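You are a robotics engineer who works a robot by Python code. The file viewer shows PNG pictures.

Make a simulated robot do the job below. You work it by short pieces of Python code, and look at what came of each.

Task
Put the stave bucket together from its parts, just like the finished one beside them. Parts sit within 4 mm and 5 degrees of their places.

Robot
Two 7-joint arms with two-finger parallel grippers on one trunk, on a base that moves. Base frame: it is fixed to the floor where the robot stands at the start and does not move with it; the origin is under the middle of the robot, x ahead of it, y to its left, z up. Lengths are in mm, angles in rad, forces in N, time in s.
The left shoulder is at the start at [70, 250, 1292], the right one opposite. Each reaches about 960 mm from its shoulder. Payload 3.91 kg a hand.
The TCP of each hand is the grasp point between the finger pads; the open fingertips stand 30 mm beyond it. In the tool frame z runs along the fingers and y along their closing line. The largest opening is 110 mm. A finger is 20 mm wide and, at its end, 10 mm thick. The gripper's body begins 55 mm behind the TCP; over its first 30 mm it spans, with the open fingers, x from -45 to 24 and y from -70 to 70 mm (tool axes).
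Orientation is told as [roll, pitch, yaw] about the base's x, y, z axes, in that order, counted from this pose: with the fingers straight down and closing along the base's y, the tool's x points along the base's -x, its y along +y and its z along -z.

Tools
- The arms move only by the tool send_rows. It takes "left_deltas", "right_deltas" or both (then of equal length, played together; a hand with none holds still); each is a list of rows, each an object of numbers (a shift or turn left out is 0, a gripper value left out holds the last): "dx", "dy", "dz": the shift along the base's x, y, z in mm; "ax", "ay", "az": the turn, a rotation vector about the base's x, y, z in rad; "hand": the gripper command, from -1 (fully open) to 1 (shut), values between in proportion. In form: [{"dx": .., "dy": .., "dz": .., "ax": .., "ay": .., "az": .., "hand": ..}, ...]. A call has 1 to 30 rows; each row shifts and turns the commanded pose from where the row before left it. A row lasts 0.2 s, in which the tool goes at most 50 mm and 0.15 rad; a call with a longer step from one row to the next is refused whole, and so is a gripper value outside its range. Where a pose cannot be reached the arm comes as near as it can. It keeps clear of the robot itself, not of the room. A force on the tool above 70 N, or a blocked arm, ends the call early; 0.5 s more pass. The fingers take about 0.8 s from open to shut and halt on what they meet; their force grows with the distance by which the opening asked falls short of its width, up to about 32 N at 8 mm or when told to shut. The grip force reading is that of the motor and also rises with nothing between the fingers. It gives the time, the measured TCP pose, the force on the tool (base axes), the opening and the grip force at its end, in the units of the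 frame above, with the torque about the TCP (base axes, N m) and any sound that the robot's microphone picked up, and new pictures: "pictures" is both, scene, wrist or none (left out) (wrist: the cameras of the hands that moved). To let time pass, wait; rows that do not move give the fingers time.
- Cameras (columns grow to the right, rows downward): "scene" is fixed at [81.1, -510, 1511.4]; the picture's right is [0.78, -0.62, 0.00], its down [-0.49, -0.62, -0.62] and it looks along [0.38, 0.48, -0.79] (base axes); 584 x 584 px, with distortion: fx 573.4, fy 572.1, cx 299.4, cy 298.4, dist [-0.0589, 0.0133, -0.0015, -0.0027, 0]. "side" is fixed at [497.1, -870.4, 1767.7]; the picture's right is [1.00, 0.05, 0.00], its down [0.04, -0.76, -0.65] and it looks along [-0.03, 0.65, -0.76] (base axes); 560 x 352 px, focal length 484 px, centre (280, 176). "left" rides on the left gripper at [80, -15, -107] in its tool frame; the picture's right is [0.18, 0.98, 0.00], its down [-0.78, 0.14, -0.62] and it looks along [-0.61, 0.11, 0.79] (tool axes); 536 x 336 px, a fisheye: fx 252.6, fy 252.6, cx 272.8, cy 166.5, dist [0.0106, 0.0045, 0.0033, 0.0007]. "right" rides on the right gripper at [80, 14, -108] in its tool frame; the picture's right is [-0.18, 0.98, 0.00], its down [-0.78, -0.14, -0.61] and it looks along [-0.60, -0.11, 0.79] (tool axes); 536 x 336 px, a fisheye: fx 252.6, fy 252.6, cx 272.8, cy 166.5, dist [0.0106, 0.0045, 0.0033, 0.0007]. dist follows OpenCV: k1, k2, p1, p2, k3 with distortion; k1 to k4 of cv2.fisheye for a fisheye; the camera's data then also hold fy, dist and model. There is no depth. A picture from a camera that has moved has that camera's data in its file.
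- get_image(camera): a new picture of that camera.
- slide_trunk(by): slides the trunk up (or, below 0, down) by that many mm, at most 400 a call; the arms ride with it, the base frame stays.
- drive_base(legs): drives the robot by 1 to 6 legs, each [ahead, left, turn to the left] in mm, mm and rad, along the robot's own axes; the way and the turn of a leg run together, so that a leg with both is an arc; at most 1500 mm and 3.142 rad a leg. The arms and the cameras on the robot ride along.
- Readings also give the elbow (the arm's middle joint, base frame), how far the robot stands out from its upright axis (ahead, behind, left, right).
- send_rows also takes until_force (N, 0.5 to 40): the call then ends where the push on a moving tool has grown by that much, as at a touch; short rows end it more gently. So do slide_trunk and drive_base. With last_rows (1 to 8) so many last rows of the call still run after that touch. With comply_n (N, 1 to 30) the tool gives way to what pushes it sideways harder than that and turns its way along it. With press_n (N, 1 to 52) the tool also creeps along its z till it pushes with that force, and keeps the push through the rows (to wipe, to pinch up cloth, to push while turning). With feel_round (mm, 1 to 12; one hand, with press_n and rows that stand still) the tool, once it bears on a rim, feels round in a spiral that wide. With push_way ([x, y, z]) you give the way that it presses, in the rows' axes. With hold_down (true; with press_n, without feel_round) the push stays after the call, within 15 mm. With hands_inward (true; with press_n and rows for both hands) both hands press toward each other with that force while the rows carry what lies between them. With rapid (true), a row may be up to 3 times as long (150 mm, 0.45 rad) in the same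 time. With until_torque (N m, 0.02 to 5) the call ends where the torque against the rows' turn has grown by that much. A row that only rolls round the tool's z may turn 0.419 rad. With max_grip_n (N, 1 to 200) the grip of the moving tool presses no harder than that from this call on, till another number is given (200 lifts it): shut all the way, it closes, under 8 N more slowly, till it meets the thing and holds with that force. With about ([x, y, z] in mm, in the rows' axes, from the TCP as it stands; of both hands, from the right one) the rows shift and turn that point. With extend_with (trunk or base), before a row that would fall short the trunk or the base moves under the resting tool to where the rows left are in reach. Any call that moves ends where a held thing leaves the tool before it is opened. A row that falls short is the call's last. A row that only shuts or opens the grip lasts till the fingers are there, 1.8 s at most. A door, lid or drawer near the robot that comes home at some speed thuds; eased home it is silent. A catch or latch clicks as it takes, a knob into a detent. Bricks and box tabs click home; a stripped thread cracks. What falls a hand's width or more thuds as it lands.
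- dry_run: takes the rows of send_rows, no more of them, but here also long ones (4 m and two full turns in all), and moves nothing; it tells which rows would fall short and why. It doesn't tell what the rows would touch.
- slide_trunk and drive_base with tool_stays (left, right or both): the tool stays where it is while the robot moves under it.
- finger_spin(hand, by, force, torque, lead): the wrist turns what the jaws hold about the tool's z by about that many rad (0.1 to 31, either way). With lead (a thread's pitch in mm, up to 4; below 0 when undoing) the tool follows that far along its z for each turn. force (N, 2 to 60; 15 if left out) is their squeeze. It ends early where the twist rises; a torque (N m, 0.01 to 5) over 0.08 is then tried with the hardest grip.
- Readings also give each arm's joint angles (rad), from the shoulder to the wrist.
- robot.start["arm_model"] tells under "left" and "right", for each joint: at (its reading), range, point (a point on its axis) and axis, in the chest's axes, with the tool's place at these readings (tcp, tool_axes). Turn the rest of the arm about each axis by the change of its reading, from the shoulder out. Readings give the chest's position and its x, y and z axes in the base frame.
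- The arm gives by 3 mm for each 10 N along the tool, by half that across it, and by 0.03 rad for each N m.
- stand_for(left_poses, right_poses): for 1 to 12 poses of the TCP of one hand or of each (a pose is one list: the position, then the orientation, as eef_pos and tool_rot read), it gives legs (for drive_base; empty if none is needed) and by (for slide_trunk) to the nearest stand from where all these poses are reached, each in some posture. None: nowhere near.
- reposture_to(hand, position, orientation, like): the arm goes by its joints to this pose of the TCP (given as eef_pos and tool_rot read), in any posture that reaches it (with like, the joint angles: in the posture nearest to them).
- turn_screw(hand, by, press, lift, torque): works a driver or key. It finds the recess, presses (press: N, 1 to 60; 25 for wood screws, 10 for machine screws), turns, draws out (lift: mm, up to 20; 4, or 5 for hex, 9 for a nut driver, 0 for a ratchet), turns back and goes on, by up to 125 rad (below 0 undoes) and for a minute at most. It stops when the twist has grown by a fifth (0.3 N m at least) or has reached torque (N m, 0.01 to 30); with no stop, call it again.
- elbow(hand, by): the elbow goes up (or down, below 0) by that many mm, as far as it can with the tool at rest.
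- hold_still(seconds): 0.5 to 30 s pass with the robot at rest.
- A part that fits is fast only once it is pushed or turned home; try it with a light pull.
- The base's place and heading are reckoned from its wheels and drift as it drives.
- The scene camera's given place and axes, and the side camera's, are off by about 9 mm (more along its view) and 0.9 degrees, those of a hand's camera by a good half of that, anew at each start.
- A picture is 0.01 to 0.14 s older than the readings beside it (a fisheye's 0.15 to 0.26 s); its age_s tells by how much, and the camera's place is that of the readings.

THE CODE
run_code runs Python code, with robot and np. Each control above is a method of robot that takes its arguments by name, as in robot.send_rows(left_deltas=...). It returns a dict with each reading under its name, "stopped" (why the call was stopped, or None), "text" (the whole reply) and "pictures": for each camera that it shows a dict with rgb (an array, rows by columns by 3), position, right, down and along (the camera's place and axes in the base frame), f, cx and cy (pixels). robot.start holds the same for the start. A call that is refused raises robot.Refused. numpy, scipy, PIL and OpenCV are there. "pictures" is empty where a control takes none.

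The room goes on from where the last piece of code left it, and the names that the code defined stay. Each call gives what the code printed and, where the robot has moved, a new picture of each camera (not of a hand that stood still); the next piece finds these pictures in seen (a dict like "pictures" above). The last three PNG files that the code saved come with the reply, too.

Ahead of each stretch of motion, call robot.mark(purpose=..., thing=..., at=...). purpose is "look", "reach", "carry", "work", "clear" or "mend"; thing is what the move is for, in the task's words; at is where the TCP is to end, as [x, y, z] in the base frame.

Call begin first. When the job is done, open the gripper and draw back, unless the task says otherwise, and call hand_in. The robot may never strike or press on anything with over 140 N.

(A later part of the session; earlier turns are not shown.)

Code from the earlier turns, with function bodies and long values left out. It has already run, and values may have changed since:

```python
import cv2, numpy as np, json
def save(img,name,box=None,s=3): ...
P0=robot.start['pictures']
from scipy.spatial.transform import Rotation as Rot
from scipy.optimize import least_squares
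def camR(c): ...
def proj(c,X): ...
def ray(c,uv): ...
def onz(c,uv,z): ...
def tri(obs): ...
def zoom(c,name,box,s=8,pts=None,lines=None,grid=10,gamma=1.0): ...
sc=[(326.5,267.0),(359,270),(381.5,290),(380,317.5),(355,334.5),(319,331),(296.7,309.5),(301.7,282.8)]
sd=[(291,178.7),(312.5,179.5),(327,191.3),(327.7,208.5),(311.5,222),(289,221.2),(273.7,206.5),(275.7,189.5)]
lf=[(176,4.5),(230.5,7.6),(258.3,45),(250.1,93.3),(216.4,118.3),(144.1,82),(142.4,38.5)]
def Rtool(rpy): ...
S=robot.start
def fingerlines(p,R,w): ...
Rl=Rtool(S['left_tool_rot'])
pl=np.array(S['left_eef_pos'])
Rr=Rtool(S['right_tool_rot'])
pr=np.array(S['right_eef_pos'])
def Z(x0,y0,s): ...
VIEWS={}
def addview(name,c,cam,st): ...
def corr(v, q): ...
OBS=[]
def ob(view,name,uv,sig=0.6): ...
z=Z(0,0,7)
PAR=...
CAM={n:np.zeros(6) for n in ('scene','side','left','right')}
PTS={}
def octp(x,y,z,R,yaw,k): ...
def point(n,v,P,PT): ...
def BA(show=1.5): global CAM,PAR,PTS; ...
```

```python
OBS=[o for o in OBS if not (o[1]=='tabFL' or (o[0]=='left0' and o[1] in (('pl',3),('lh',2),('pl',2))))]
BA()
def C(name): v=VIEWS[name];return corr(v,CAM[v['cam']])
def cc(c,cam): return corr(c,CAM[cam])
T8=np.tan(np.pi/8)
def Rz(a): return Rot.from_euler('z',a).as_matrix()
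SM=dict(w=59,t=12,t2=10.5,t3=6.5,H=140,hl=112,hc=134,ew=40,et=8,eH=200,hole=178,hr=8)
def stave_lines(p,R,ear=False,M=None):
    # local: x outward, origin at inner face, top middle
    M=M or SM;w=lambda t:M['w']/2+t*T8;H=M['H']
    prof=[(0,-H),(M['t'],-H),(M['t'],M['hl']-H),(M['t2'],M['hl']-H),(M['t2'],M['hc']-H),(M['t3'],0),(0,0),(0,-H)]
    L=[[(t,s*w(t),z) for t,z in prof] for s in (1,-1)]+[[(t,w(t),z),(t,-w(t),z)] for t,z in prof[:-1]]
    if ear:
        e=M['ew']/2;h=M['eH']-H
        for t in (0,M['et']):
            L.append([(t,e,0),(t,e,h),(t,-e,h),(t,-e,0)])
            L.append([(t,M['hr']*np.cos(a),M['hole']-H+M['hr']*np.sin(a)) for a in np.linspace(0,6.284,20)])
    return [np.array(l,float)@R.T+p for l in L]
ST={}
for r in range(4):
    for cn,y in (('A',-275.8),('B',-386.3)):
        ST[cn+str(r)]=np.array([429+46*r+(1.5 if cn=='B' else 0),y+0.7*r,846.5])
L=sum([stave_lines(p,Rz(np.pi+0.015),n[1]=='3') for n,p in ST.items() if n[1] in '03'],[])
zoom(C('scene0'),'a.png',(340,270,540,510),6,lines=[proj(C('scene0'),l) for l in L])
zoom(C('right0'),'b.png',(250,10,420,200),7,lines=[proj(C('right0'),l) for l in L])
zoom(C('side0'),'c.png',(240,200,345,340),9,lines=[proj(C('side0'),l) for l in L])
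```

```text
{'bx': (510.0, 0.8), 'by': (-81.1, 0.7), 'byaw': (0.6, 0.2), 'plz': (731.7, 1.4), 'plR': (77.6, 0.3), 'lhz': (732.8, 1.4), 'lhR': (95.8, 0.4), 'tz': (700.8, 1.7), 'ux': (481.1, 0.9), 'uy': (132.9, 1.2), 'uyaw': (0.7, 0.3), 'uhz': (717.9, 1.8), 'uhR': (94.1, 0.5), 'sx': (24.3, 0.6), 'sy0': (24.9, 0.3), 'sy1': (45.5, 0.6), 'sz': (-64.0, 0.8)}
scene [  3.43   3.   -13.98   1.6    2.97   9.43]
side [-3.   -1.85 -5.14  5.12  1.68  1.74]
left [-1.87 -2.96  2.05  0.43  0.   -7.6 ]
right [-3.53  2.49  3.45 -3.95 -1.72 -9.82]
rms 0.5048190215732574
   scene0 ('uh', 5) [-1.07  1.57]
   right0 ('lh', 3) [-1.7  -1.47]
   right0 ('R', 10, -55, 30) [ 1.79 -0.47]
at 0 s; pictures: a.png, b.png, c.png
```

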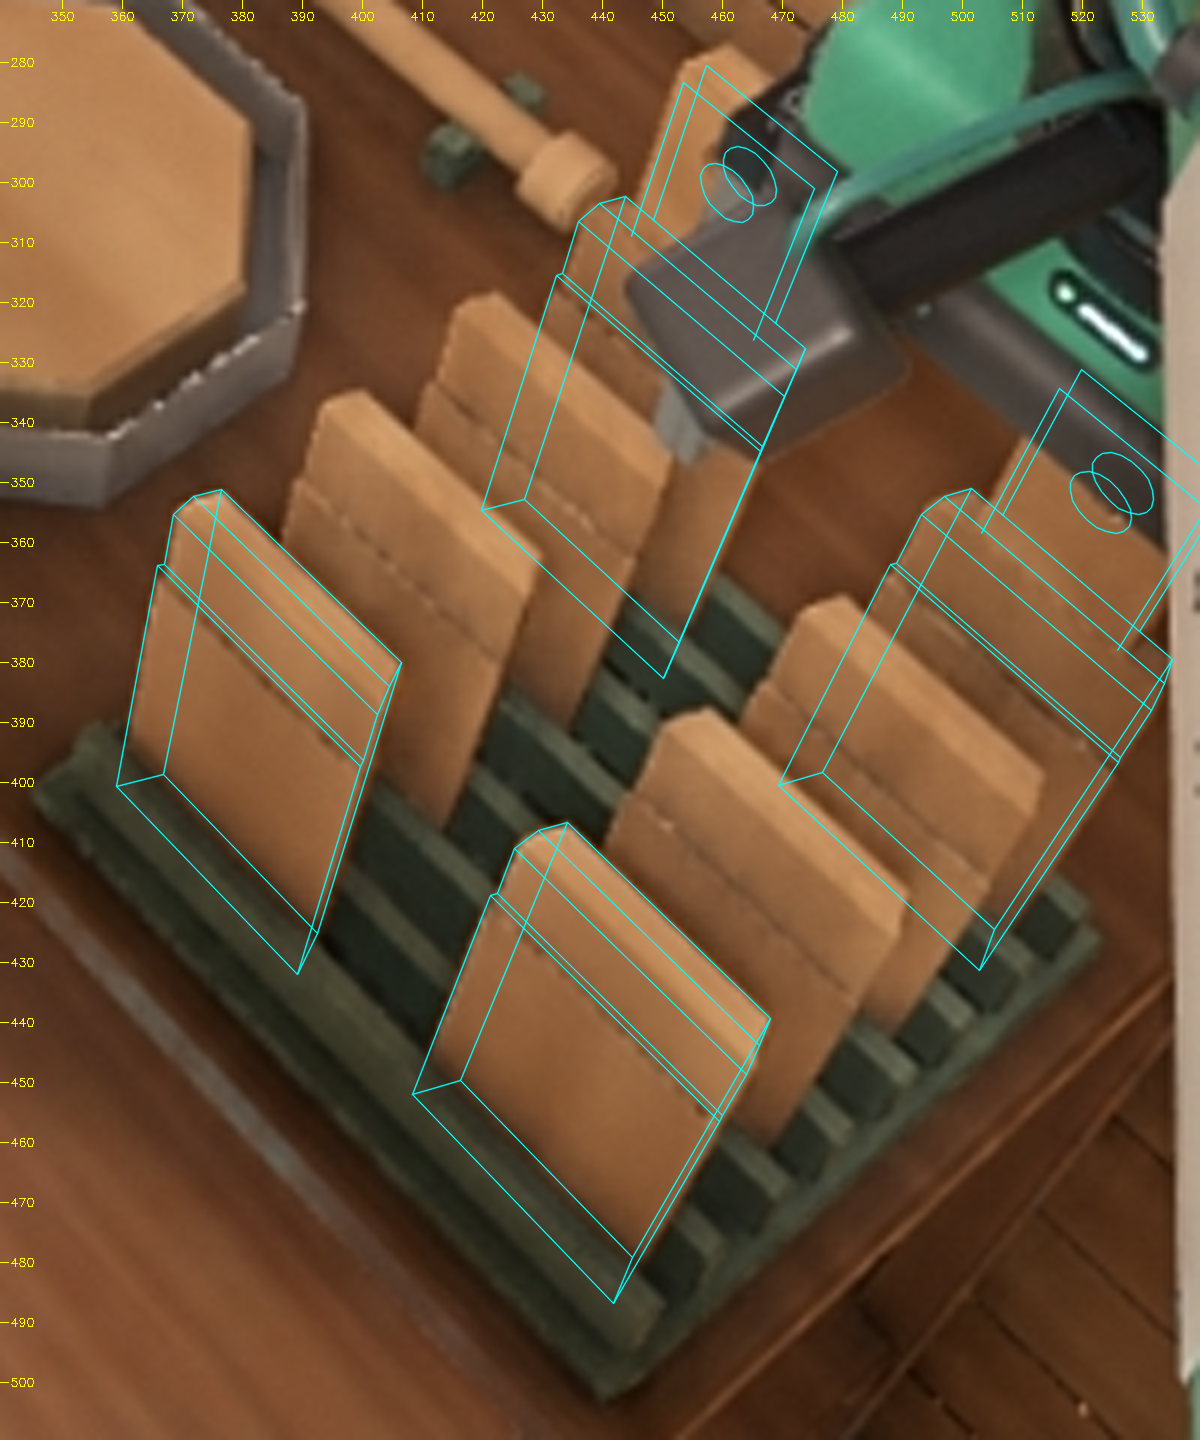

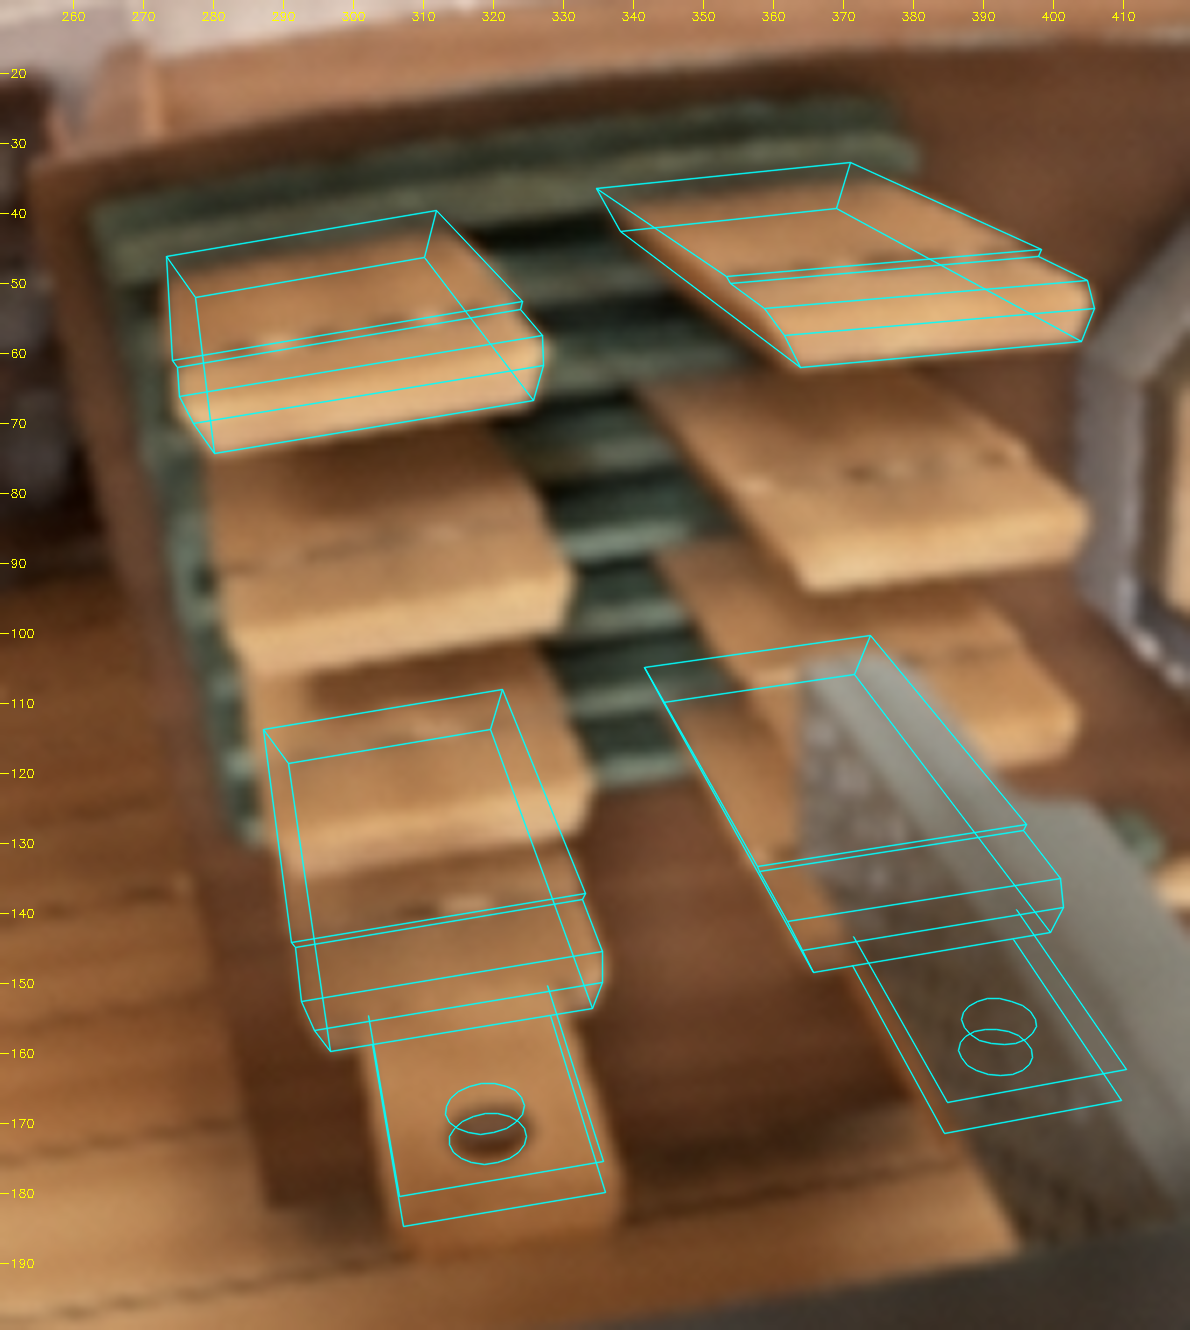

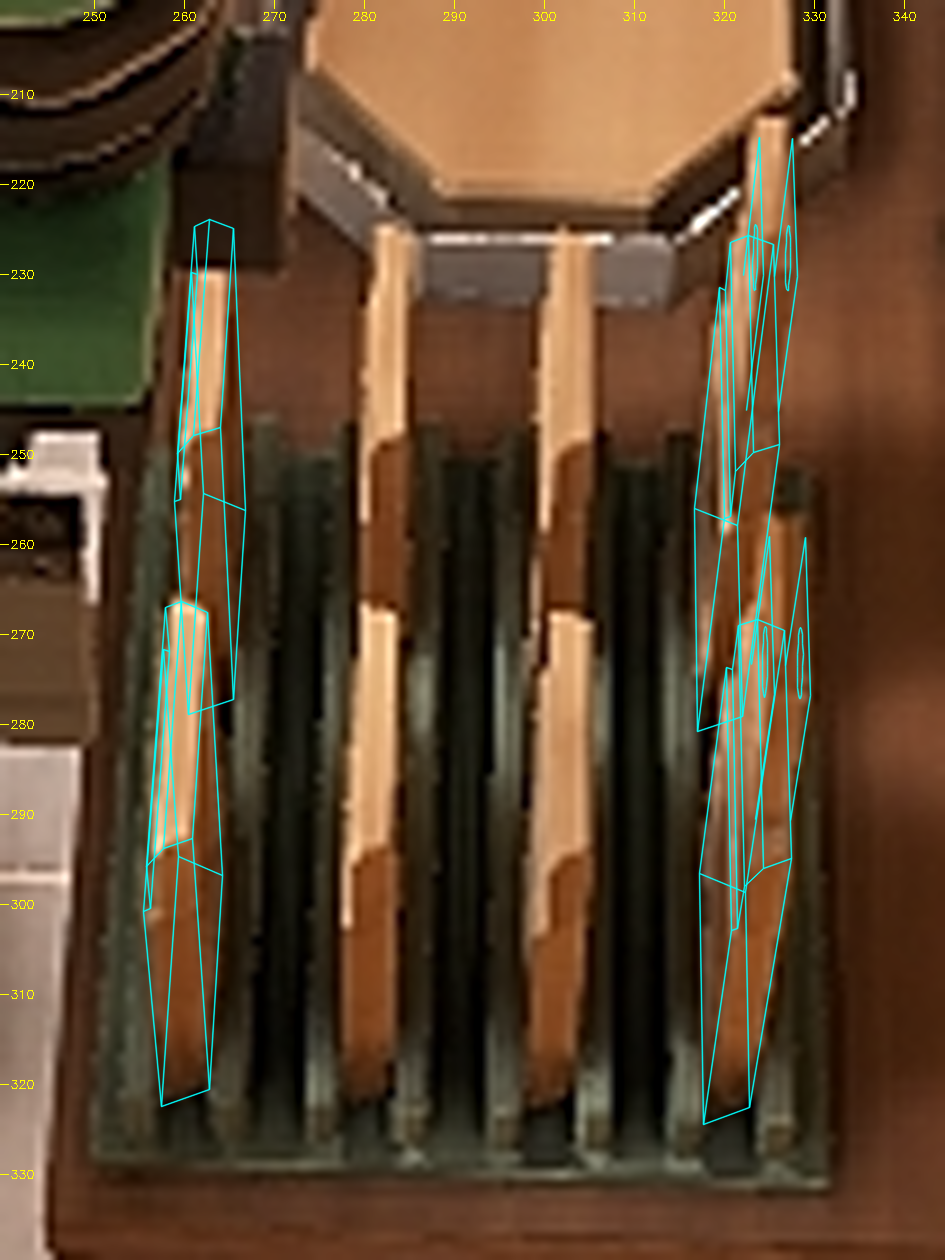

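```python
def planeint(c,uv,n,d):
    r=ray(c,uv);n=np.array(n,float);t=(d-c['position']@n)/(r@n);return c['position']+r*t[:,None]
zoom(P0['scene'],'a.png',(300,0,584,260),4)
zoom(P0['side'],'b.png',(320,40,460,330),4)
zoom(P0['right'],'c.png',(436,130,536,336),5)
```

```text
at 0 s; pictures: a.png, b.png, c.png
```

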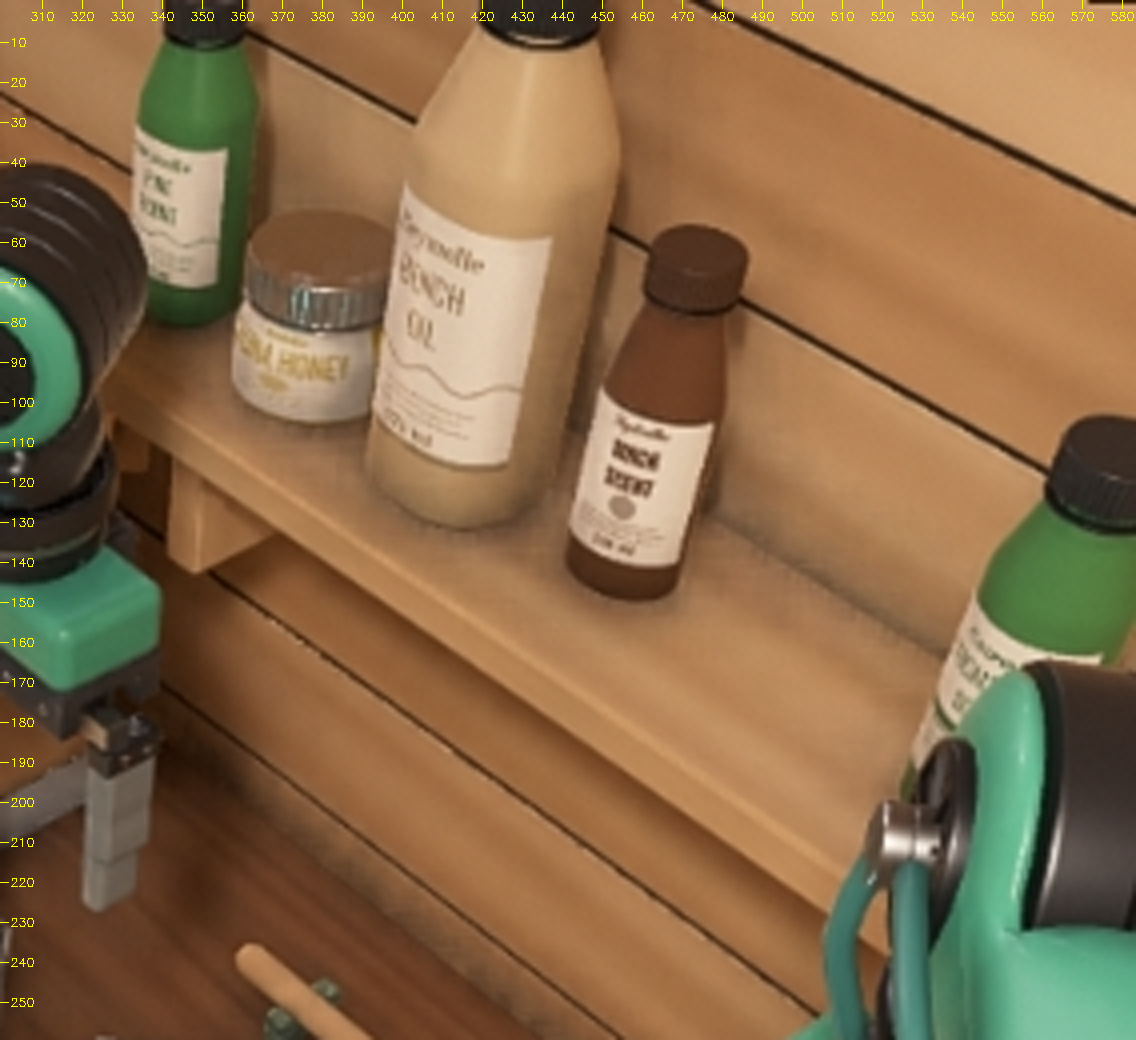

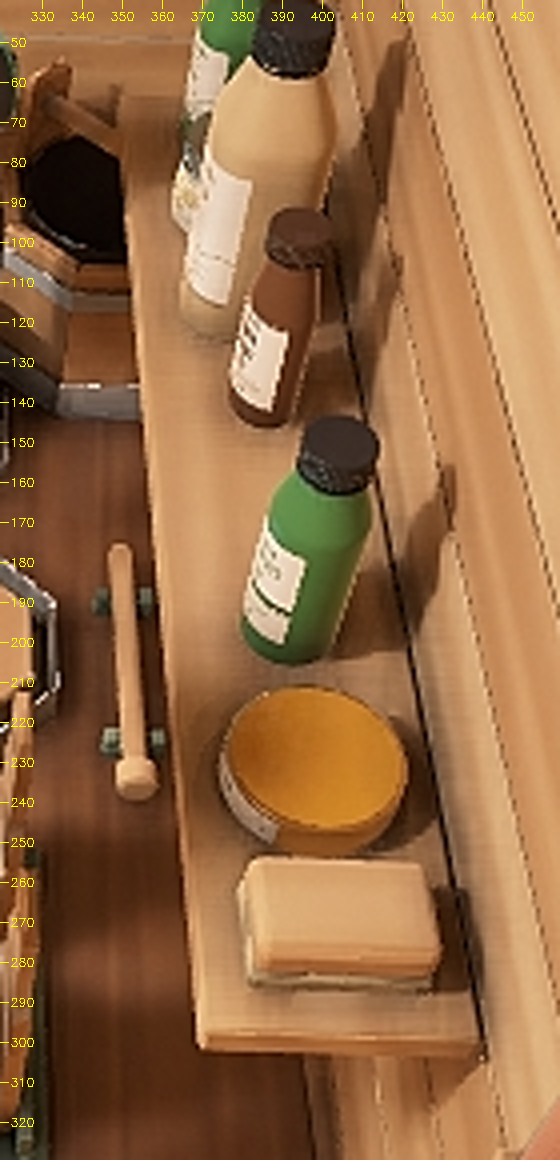

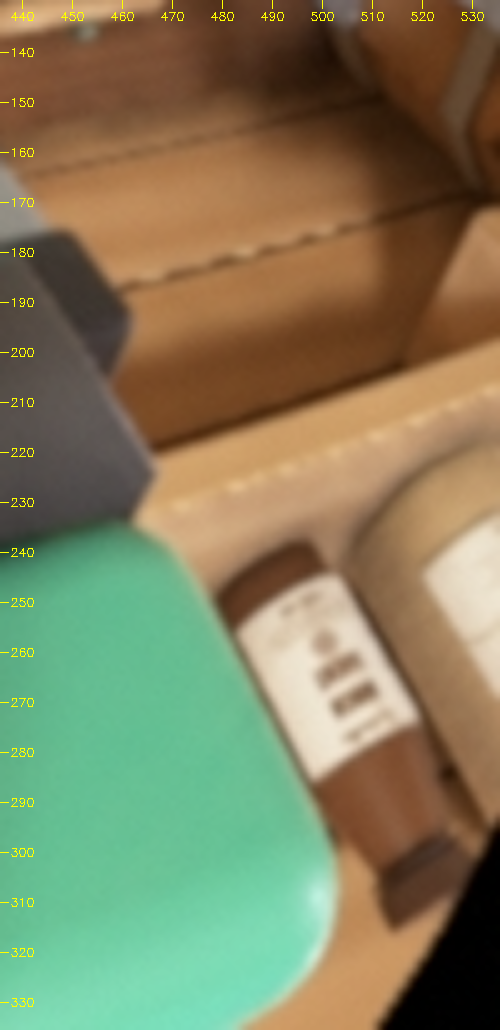

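```python
cs,cd,cl,cr=C('scene0'),C('side0'),C('left0'),C('right0')
zs=Z(300,0,4);zd=Z(320,40,4);zr=Z(436,130,5)
print('brown cap',tri([(cs,zs(698,250)),(cd,zd(298,228))]))
print('green cap',tri([(cs,zs(1115,446)),(cd,zd(341,437))]))
for zz in (1000,1010,1020,1030,1040,1050,1060):
    print(zz,onz(cs,[zs(130,395),zs(830,880)],zz)[:,:2].ravel(),onz(cd,[zd(128,220),zd(200,1033)],zz)[:,:2].ravel(),onz(cr,[zr(175,505),zr(490,392)],zz)[:,:2].ravel())
# liner rim
zs=Z(200,110,7);zd=Z(255,95,12);zl=Z(280,0,5)
rim=[(cs,[zs(*p) for p in [(98,690),(130,600),(215,520),(380,482),(590,560),(648,680),(590,775),(490,835),(360,858),(220,830),(135,770)]]),
(cd,[zd(*p) for p in [(172,315),(215,210),(320,148),(245,462),(335,515),(450,538),(655,483),(755,330)]]),
(cl,[zl(*p) for p in [(270,500),(300,350),(390,228),(490,170),(620,140),(800,208),(877,400),(850,550),(770,675),(660,750),(540,783),(310,680)]])]
def f(x): return np.concatenate([np.hypot(*(onz(c,u,x[2])[:,:2]-x[:2]).T)-x[3] for c,u in rim])
o=least_squares(f,[480,130,820,65]);print('liner rim',o.x,np.abs(o.fun).max())
bot=[(cs,[zs(*p) for p in [(150,1020),(230,1110),(380,1152),(540,1110),(620,1040)]]),(cl,[zl(*p) for p in [(165,320),(200,200),(300,110),(420,82),(180,430)]])]
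for zz in (701,710,720): print(zz,[np.hypot(*(onz(c,u,zz)[:,:2]-o.x[:2]).T) for c,u in bot])
# rod
zs=Z(345,225,10);zd=Z(260,165,10)
print('head end',tri([(cs,zs(925,785)),(cd,zd(945,712))]))
print(onz(cs,[zs(*p) for p in [(160,130),(845,715),(900,668),(812,765),(977,740),(888,836),(500,375),(455,445)]],721))
print(onz(cd,[zd(*p) for p in [(900,120),(935,650),(888,690),(995,690),(888,400),(946,400)]],721))
```

```text
brown cap (array([ 685.98, -111.36, 1128.42]), [array([0.3, 1.1]), array([ 0.1, -0.7])])
green cap (array([ 687.55, -267.26, 1139.4 ]), [array([0.1, 0.5]), array([ 0.1, -0.3])])
1000 [ 616.96   87.52  622.1  -263.69] [ 621.46   39.79  629.06 -491.57] [ 623.66 -178.96  622.17  -33.14]
1010 [ 606.59   75.83  611.62 -268.63] [ 619.81   27.98  627.32 -496.5 ] [ 605.68 -193.32  604.28  -56.58]
1020 [ 596.21   64.15  601.15 -273.56] [ 618.17   16.18  625.57 -501.43] [ 587.7  -207.69  586.4   -80.02]
1030 [ 585.84   52.46  590.68 -278.5 ] [ 616.52    4.37  623.82 -506.36] [ 569.72 -222.05  568.51 -103.45]
1040 [ 575.47   40.78  580.21 -283.44] [ 614.87   -7.43  622.08 -511.28] [ 551.74 -236.41  550.62 -126.89]
1050 [ 565.09   29.09  569.74 -288.38] [ 613.23  -19.23  620.33 -516.21] [ 533.76 -250.78  532.73 -150.32]
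1060 [ 554.72   17.41  559.27 -293.32] [ 611.58  -31.04  618.59 -521.14] [ 515.78 -265.14  514.85 -173.76]
liner rim [480.86 134.23 814.3   69.95] 2.4123092958932943
701 [array([69.54, 68.35, 68.83, 68.12, 69.15]), array([70.9 , 71.1 , 69.64, 68.94, 72.54])]
710 [array([70.98, 73.92, 76.47, 74.69, 73.01]), array([72.38, 73.24, 71.57, 69.79, 72.67])]
720 [array([73.66, 80.58, 84.97, 82.25, 78.07]), array([74.11, 75.63, 73.75, 70.9 , 73.02])]
head end (array([ 648.87, -184.66,  720.24]), [array([-0.2, -0.9]), array([-0.2,  0.6])])
[[ 645.93   16.16  721.  ]
 [ 647.24 -166.78  721.  ]
 [ 662.91 -165.29  721.  ]
 [ 634.42 -171.14  721.  ]
 [ 661.91 -185.26  721.  ]
 [ 633.72 -190.53  721.  ]
 [ 654.34  -70.09  721.  ]
 [ 635.7   -77.59  721.  ]]
[[ 646.04   15.1   721.  ]
 [ 647.73 -164.32  721.  ]
 [ 635.06 -177.3   721.  ]
 [ 662.62 -175.9   721.  ]
 [ 638.74  -84.02  721.  ]
 [ 654.4   -83.22  721.  ]]
at 0 s; pictures: none, as the robot has not moved
```

```python
def circ(c,r,ax=2,n=40):
    a=np.linspace(0,2*np.pi,n);i,j=[k for k in range(3) if k!=ax]
    P=np.tile(np.array(c,float),(n,1));P[:,i]+=r*np.cos(a);P[:,j]+=r*np.sin(a);return P
def box(x0,x1,y0,y1,z0,z1):
    L=[np.array([(x0,y0,z),(x1,y0,z),(x1,y1,z),(x0,y1,z),(x0,y0,z)],float) for z in (z0,z1)]
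    return L+[np.array([(x,y,z0),(x,y,z1)],float) for x in (x0,x1) for y in (y0,y1)]
HM=box(-24,24,-58,58,-55,-73)+box(-24,24,-58,58,-73,-105)+[circ((0,0,-110),33),circ((0,0,-135),35)]
HL=[l@Rl.T+pl for l in HM]
zoom(cs,'a.png',(225,30,355,240),6,lines=[proj(cs,l) for l in HL])
zoom(cd,'b.png',(245,30,345,160),9,lines=[proj(cd,l) for l in HL])
zoom(cd,'c.png',(190,130,290,290),7,lines=[proj(cd,l@Rr.T+pr) for l in HM])
```

```text
at 0 s; pictures: a.png, b.png, c.png
```

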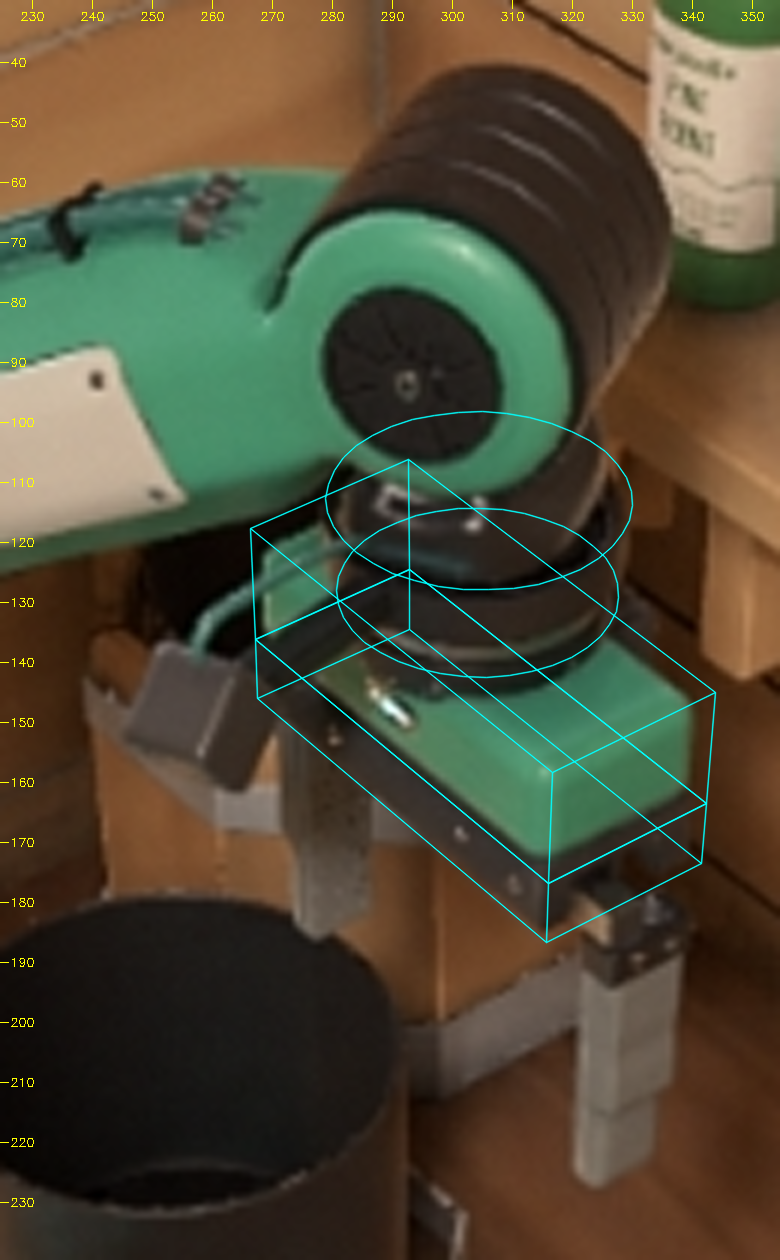

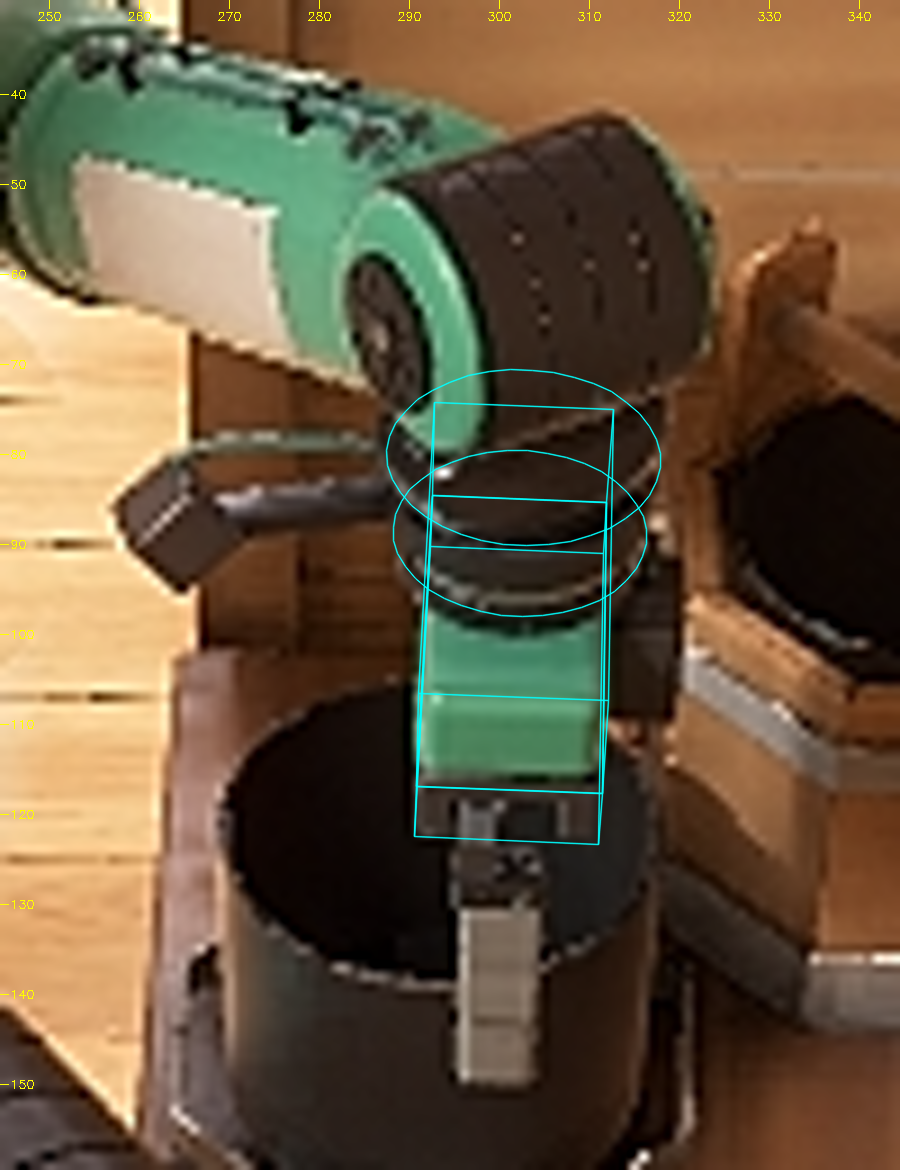

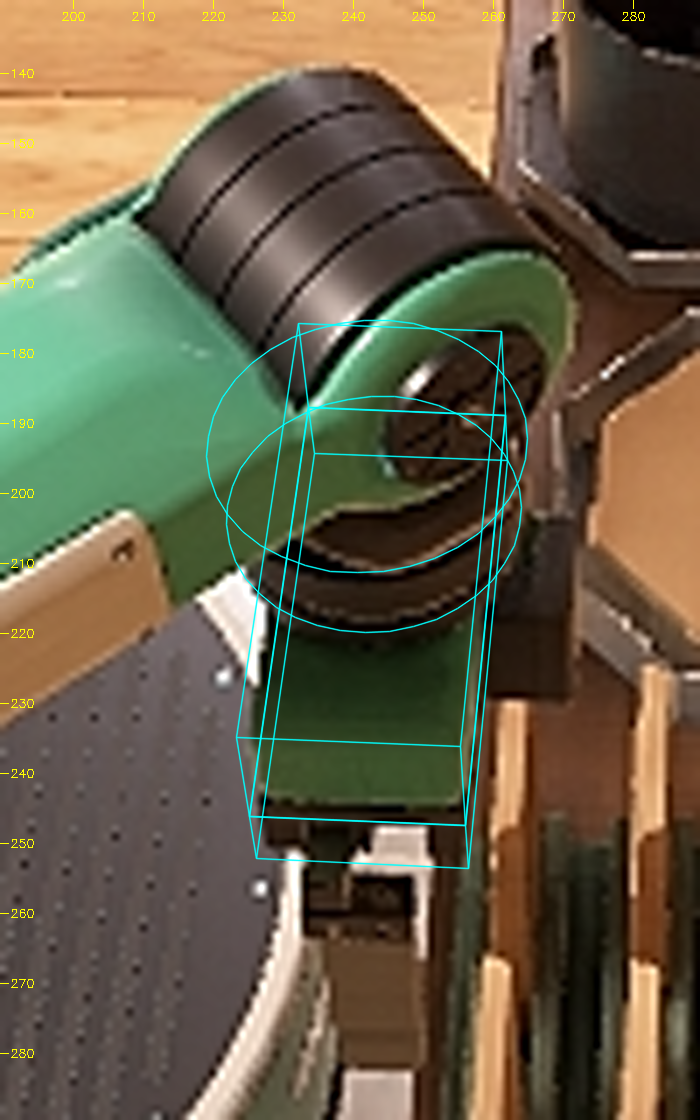

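```python
zs=Z(200,110,7);zd=Z(290,40,10);zl=Z(280,0,5)
F=[(cs,zs(690,632),'lt',5),(cs,zs(692,720),'lb',5),(cs,zs(428,352),'ut',4),(cs,zs(428,405),'ub',4),(cs,zs(273,230),'ut',3),(cs,zs(275,280),'ub',3),(cs,zs(685,425),'ub',5),
(cd,zd(450,965),'lt',5),(cd,zd(440,1040),'lb',5),(cd,zd(480,735),'ut',5),(cd,zd(475,780),'ub',5),(cd,zd(500,658),'st',5),(cd,zd(310,620),'ut',4),(cd,zd(308,665),'ub',4),(cd,zd(350,560),'st',4),
(cl,zl(720,828),'ub',4),(cl,zl(752,875),'ut',4),(cl,zl(772,965),'st',4),(cl,zl(935,897),'ut',3),(cl,zl(900,860),'ub',3),(cl,zl(297,900),'lb',6),(cl,zl(327,970),'lt',6)]
def f(x):
    D={'lt':(732.8,95.8),'lb':(700.8,95.8),'ut':(x[3],94.1),'ub':(x[4],94.1),'st':(x[5],x[6])}
    return np.concatenate([proj(c,octp(x[0],x[1],*D[t],x[2],k))[0]-u for c,u,t,k in F])
o=least_squares(f,[640,250,0,826,809,843,78],loss='soft_l1');print(o.x,o.fun)
FB=o.x
def octl(x,y,z,R,yaw): return np.array([octp(x,y,z,R,yaw,k) for k in range(9)])
SM.update(hl=106.5,ew=42,eH=206,hole=182)
def bucket_lines(x,y,yaw,zt,ears=(3,7),a=72):
    L=[octl(x,y,732.8,95.8,yaw),octl(x,y,FB[3],94.1,yaw),octl(x,y,FB[4],94.1,yaw),circ((x,y,845),70)]
    for k in ears:
        an=np.radians(yaw+45*k);L+=stave_lines(np.array([x+a*np.cos(an),y+a*np.sin(an),zt]),Rz(an),True)
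    return L
L=bucket_lines(FB[0],FB[1],FB[2],FB[5])
zoom(cl,'a.png',(330,120,520,280),7,lines=[proj(cl,l) for l in L],gamma=0.7)
zoom(cd,'b.png',(305,45,375,155),10,lines=[proj(cd,l) for l in L],gamma=0.7)
```

```text
[642.57 252.32   1.05 825.81 807.94 843.86  80.17] [ 0.16  0.23 -0.15 -0.73 -0.33  0.18  0.13  0.04 -0.02 -0.61  0.41 -0.33  0.67 -0.09  0.59 -0.16  0.68 -0.29  0.62 -0.42  0.55 -0.34  0.87 -0.44
 -0.51 -1.13 -0.7  -1.04  0.26 -0.96 -0.27 -0.37 -0.48 -0.8  -0.06 -0.62 -0.42  0.38  0.17 -0.5   0.8  -0.56 -1.34 -2.12]
at 0 s; pictures: a.png, b.png
```

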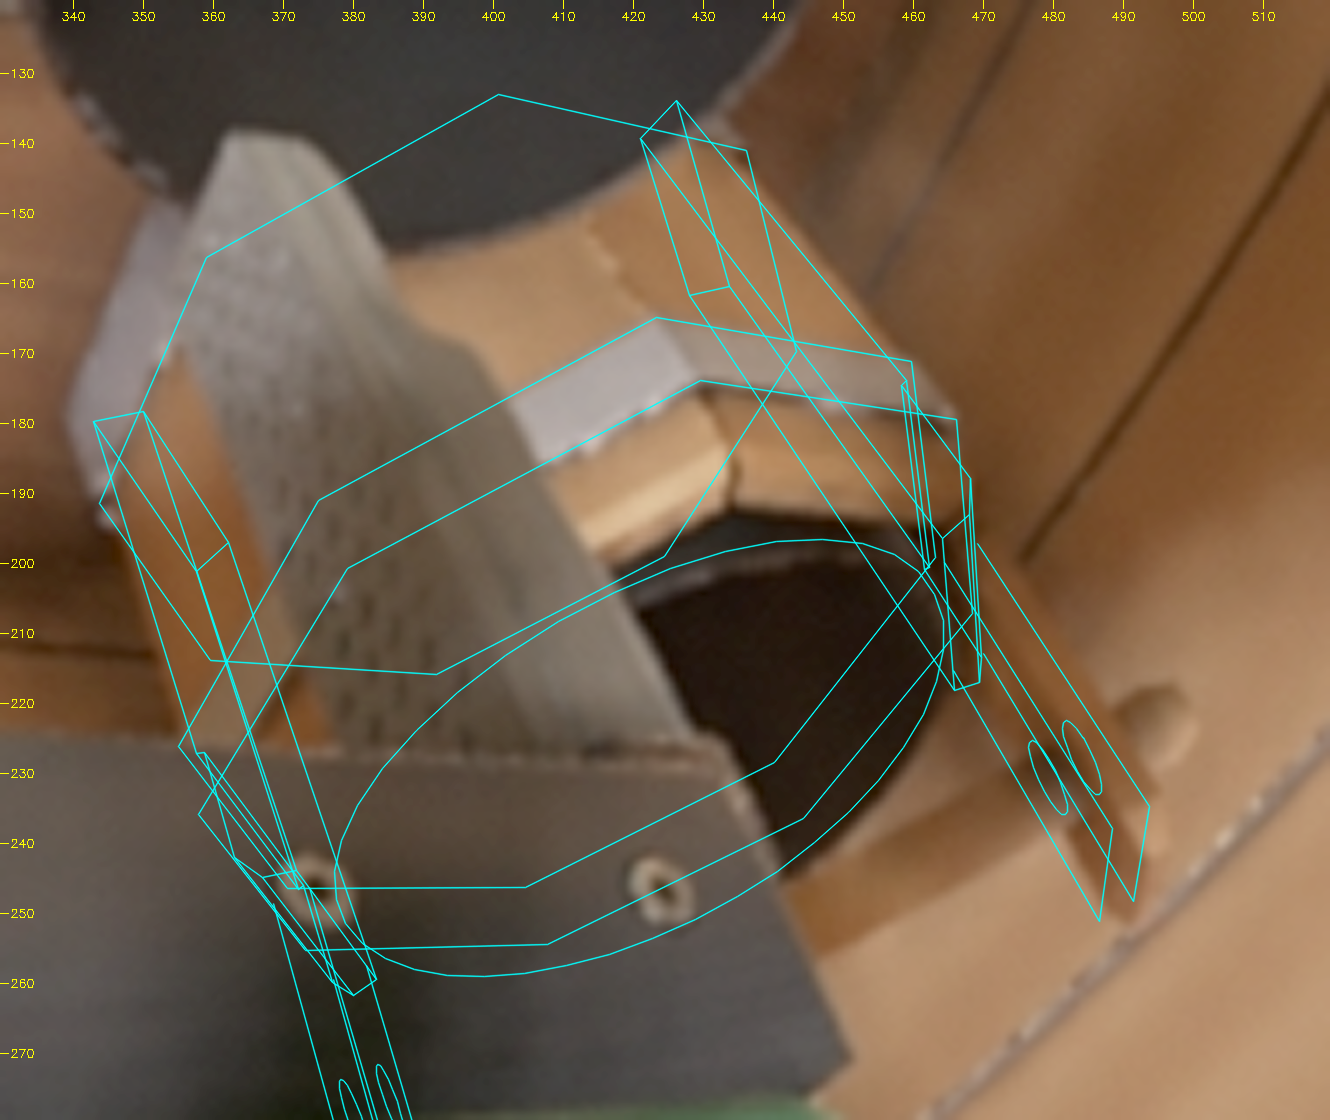

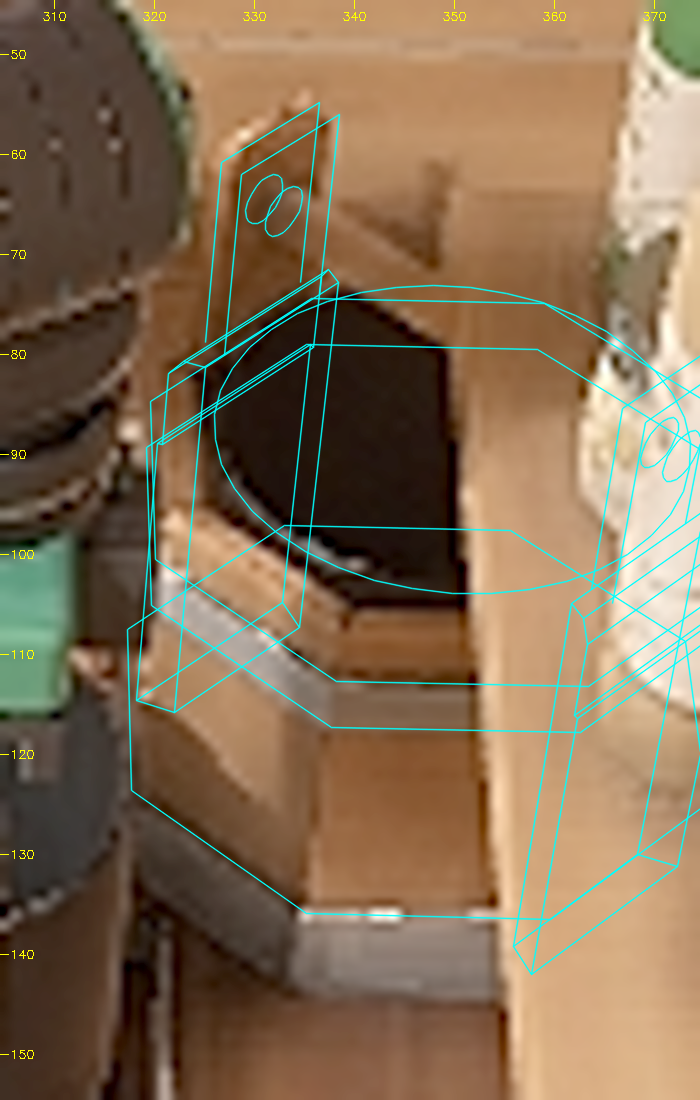

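```python
zoom(cs,'a.png',(0,0,300,320),4)
zoom(cd,'b.png',(150,0,350,130),6)
print(onz(cl,[(488.5,48.5),(470,105)],700.8),onz(cd,[(264,102.5),(275,101.5)],700.8),onz(cs,[(159,210),(200,187)],700.8))
r=robot.dry_run(left_deltas=[dict(dx=-100,dy=130,dz=30,az=-1.57)])
print(r)
print(S['left_joint angles'],S['right_joint angles'],S['right_tool_rot'],S['right_eef_pos'])
```

```text
[[381.42 339.28 700.8 ]
 [483.91 353.87 700.8 ]] [[379.09 338.47 700.8 ]
 [415.2  345.27 700.8 ]] [[382.99 342.71 700.8 ]
 [487.63 351.86 700.8 ]]
{'stopped': None, 'text': 'every row is in reach', 'every row is in reach': '', 'pictures': {}}
[0.611, 0.159, -0.866, 1.766, 0.614, -2.011, 1.014] [0.393, 1.401, -0.449, 2.206, -1.728, 1.621, -2.442] [0.0, 0.0, 0.0] [412.8, -420.8, 1054.3]
at 0 s; pictures: scene, side, a.png, b.png
```

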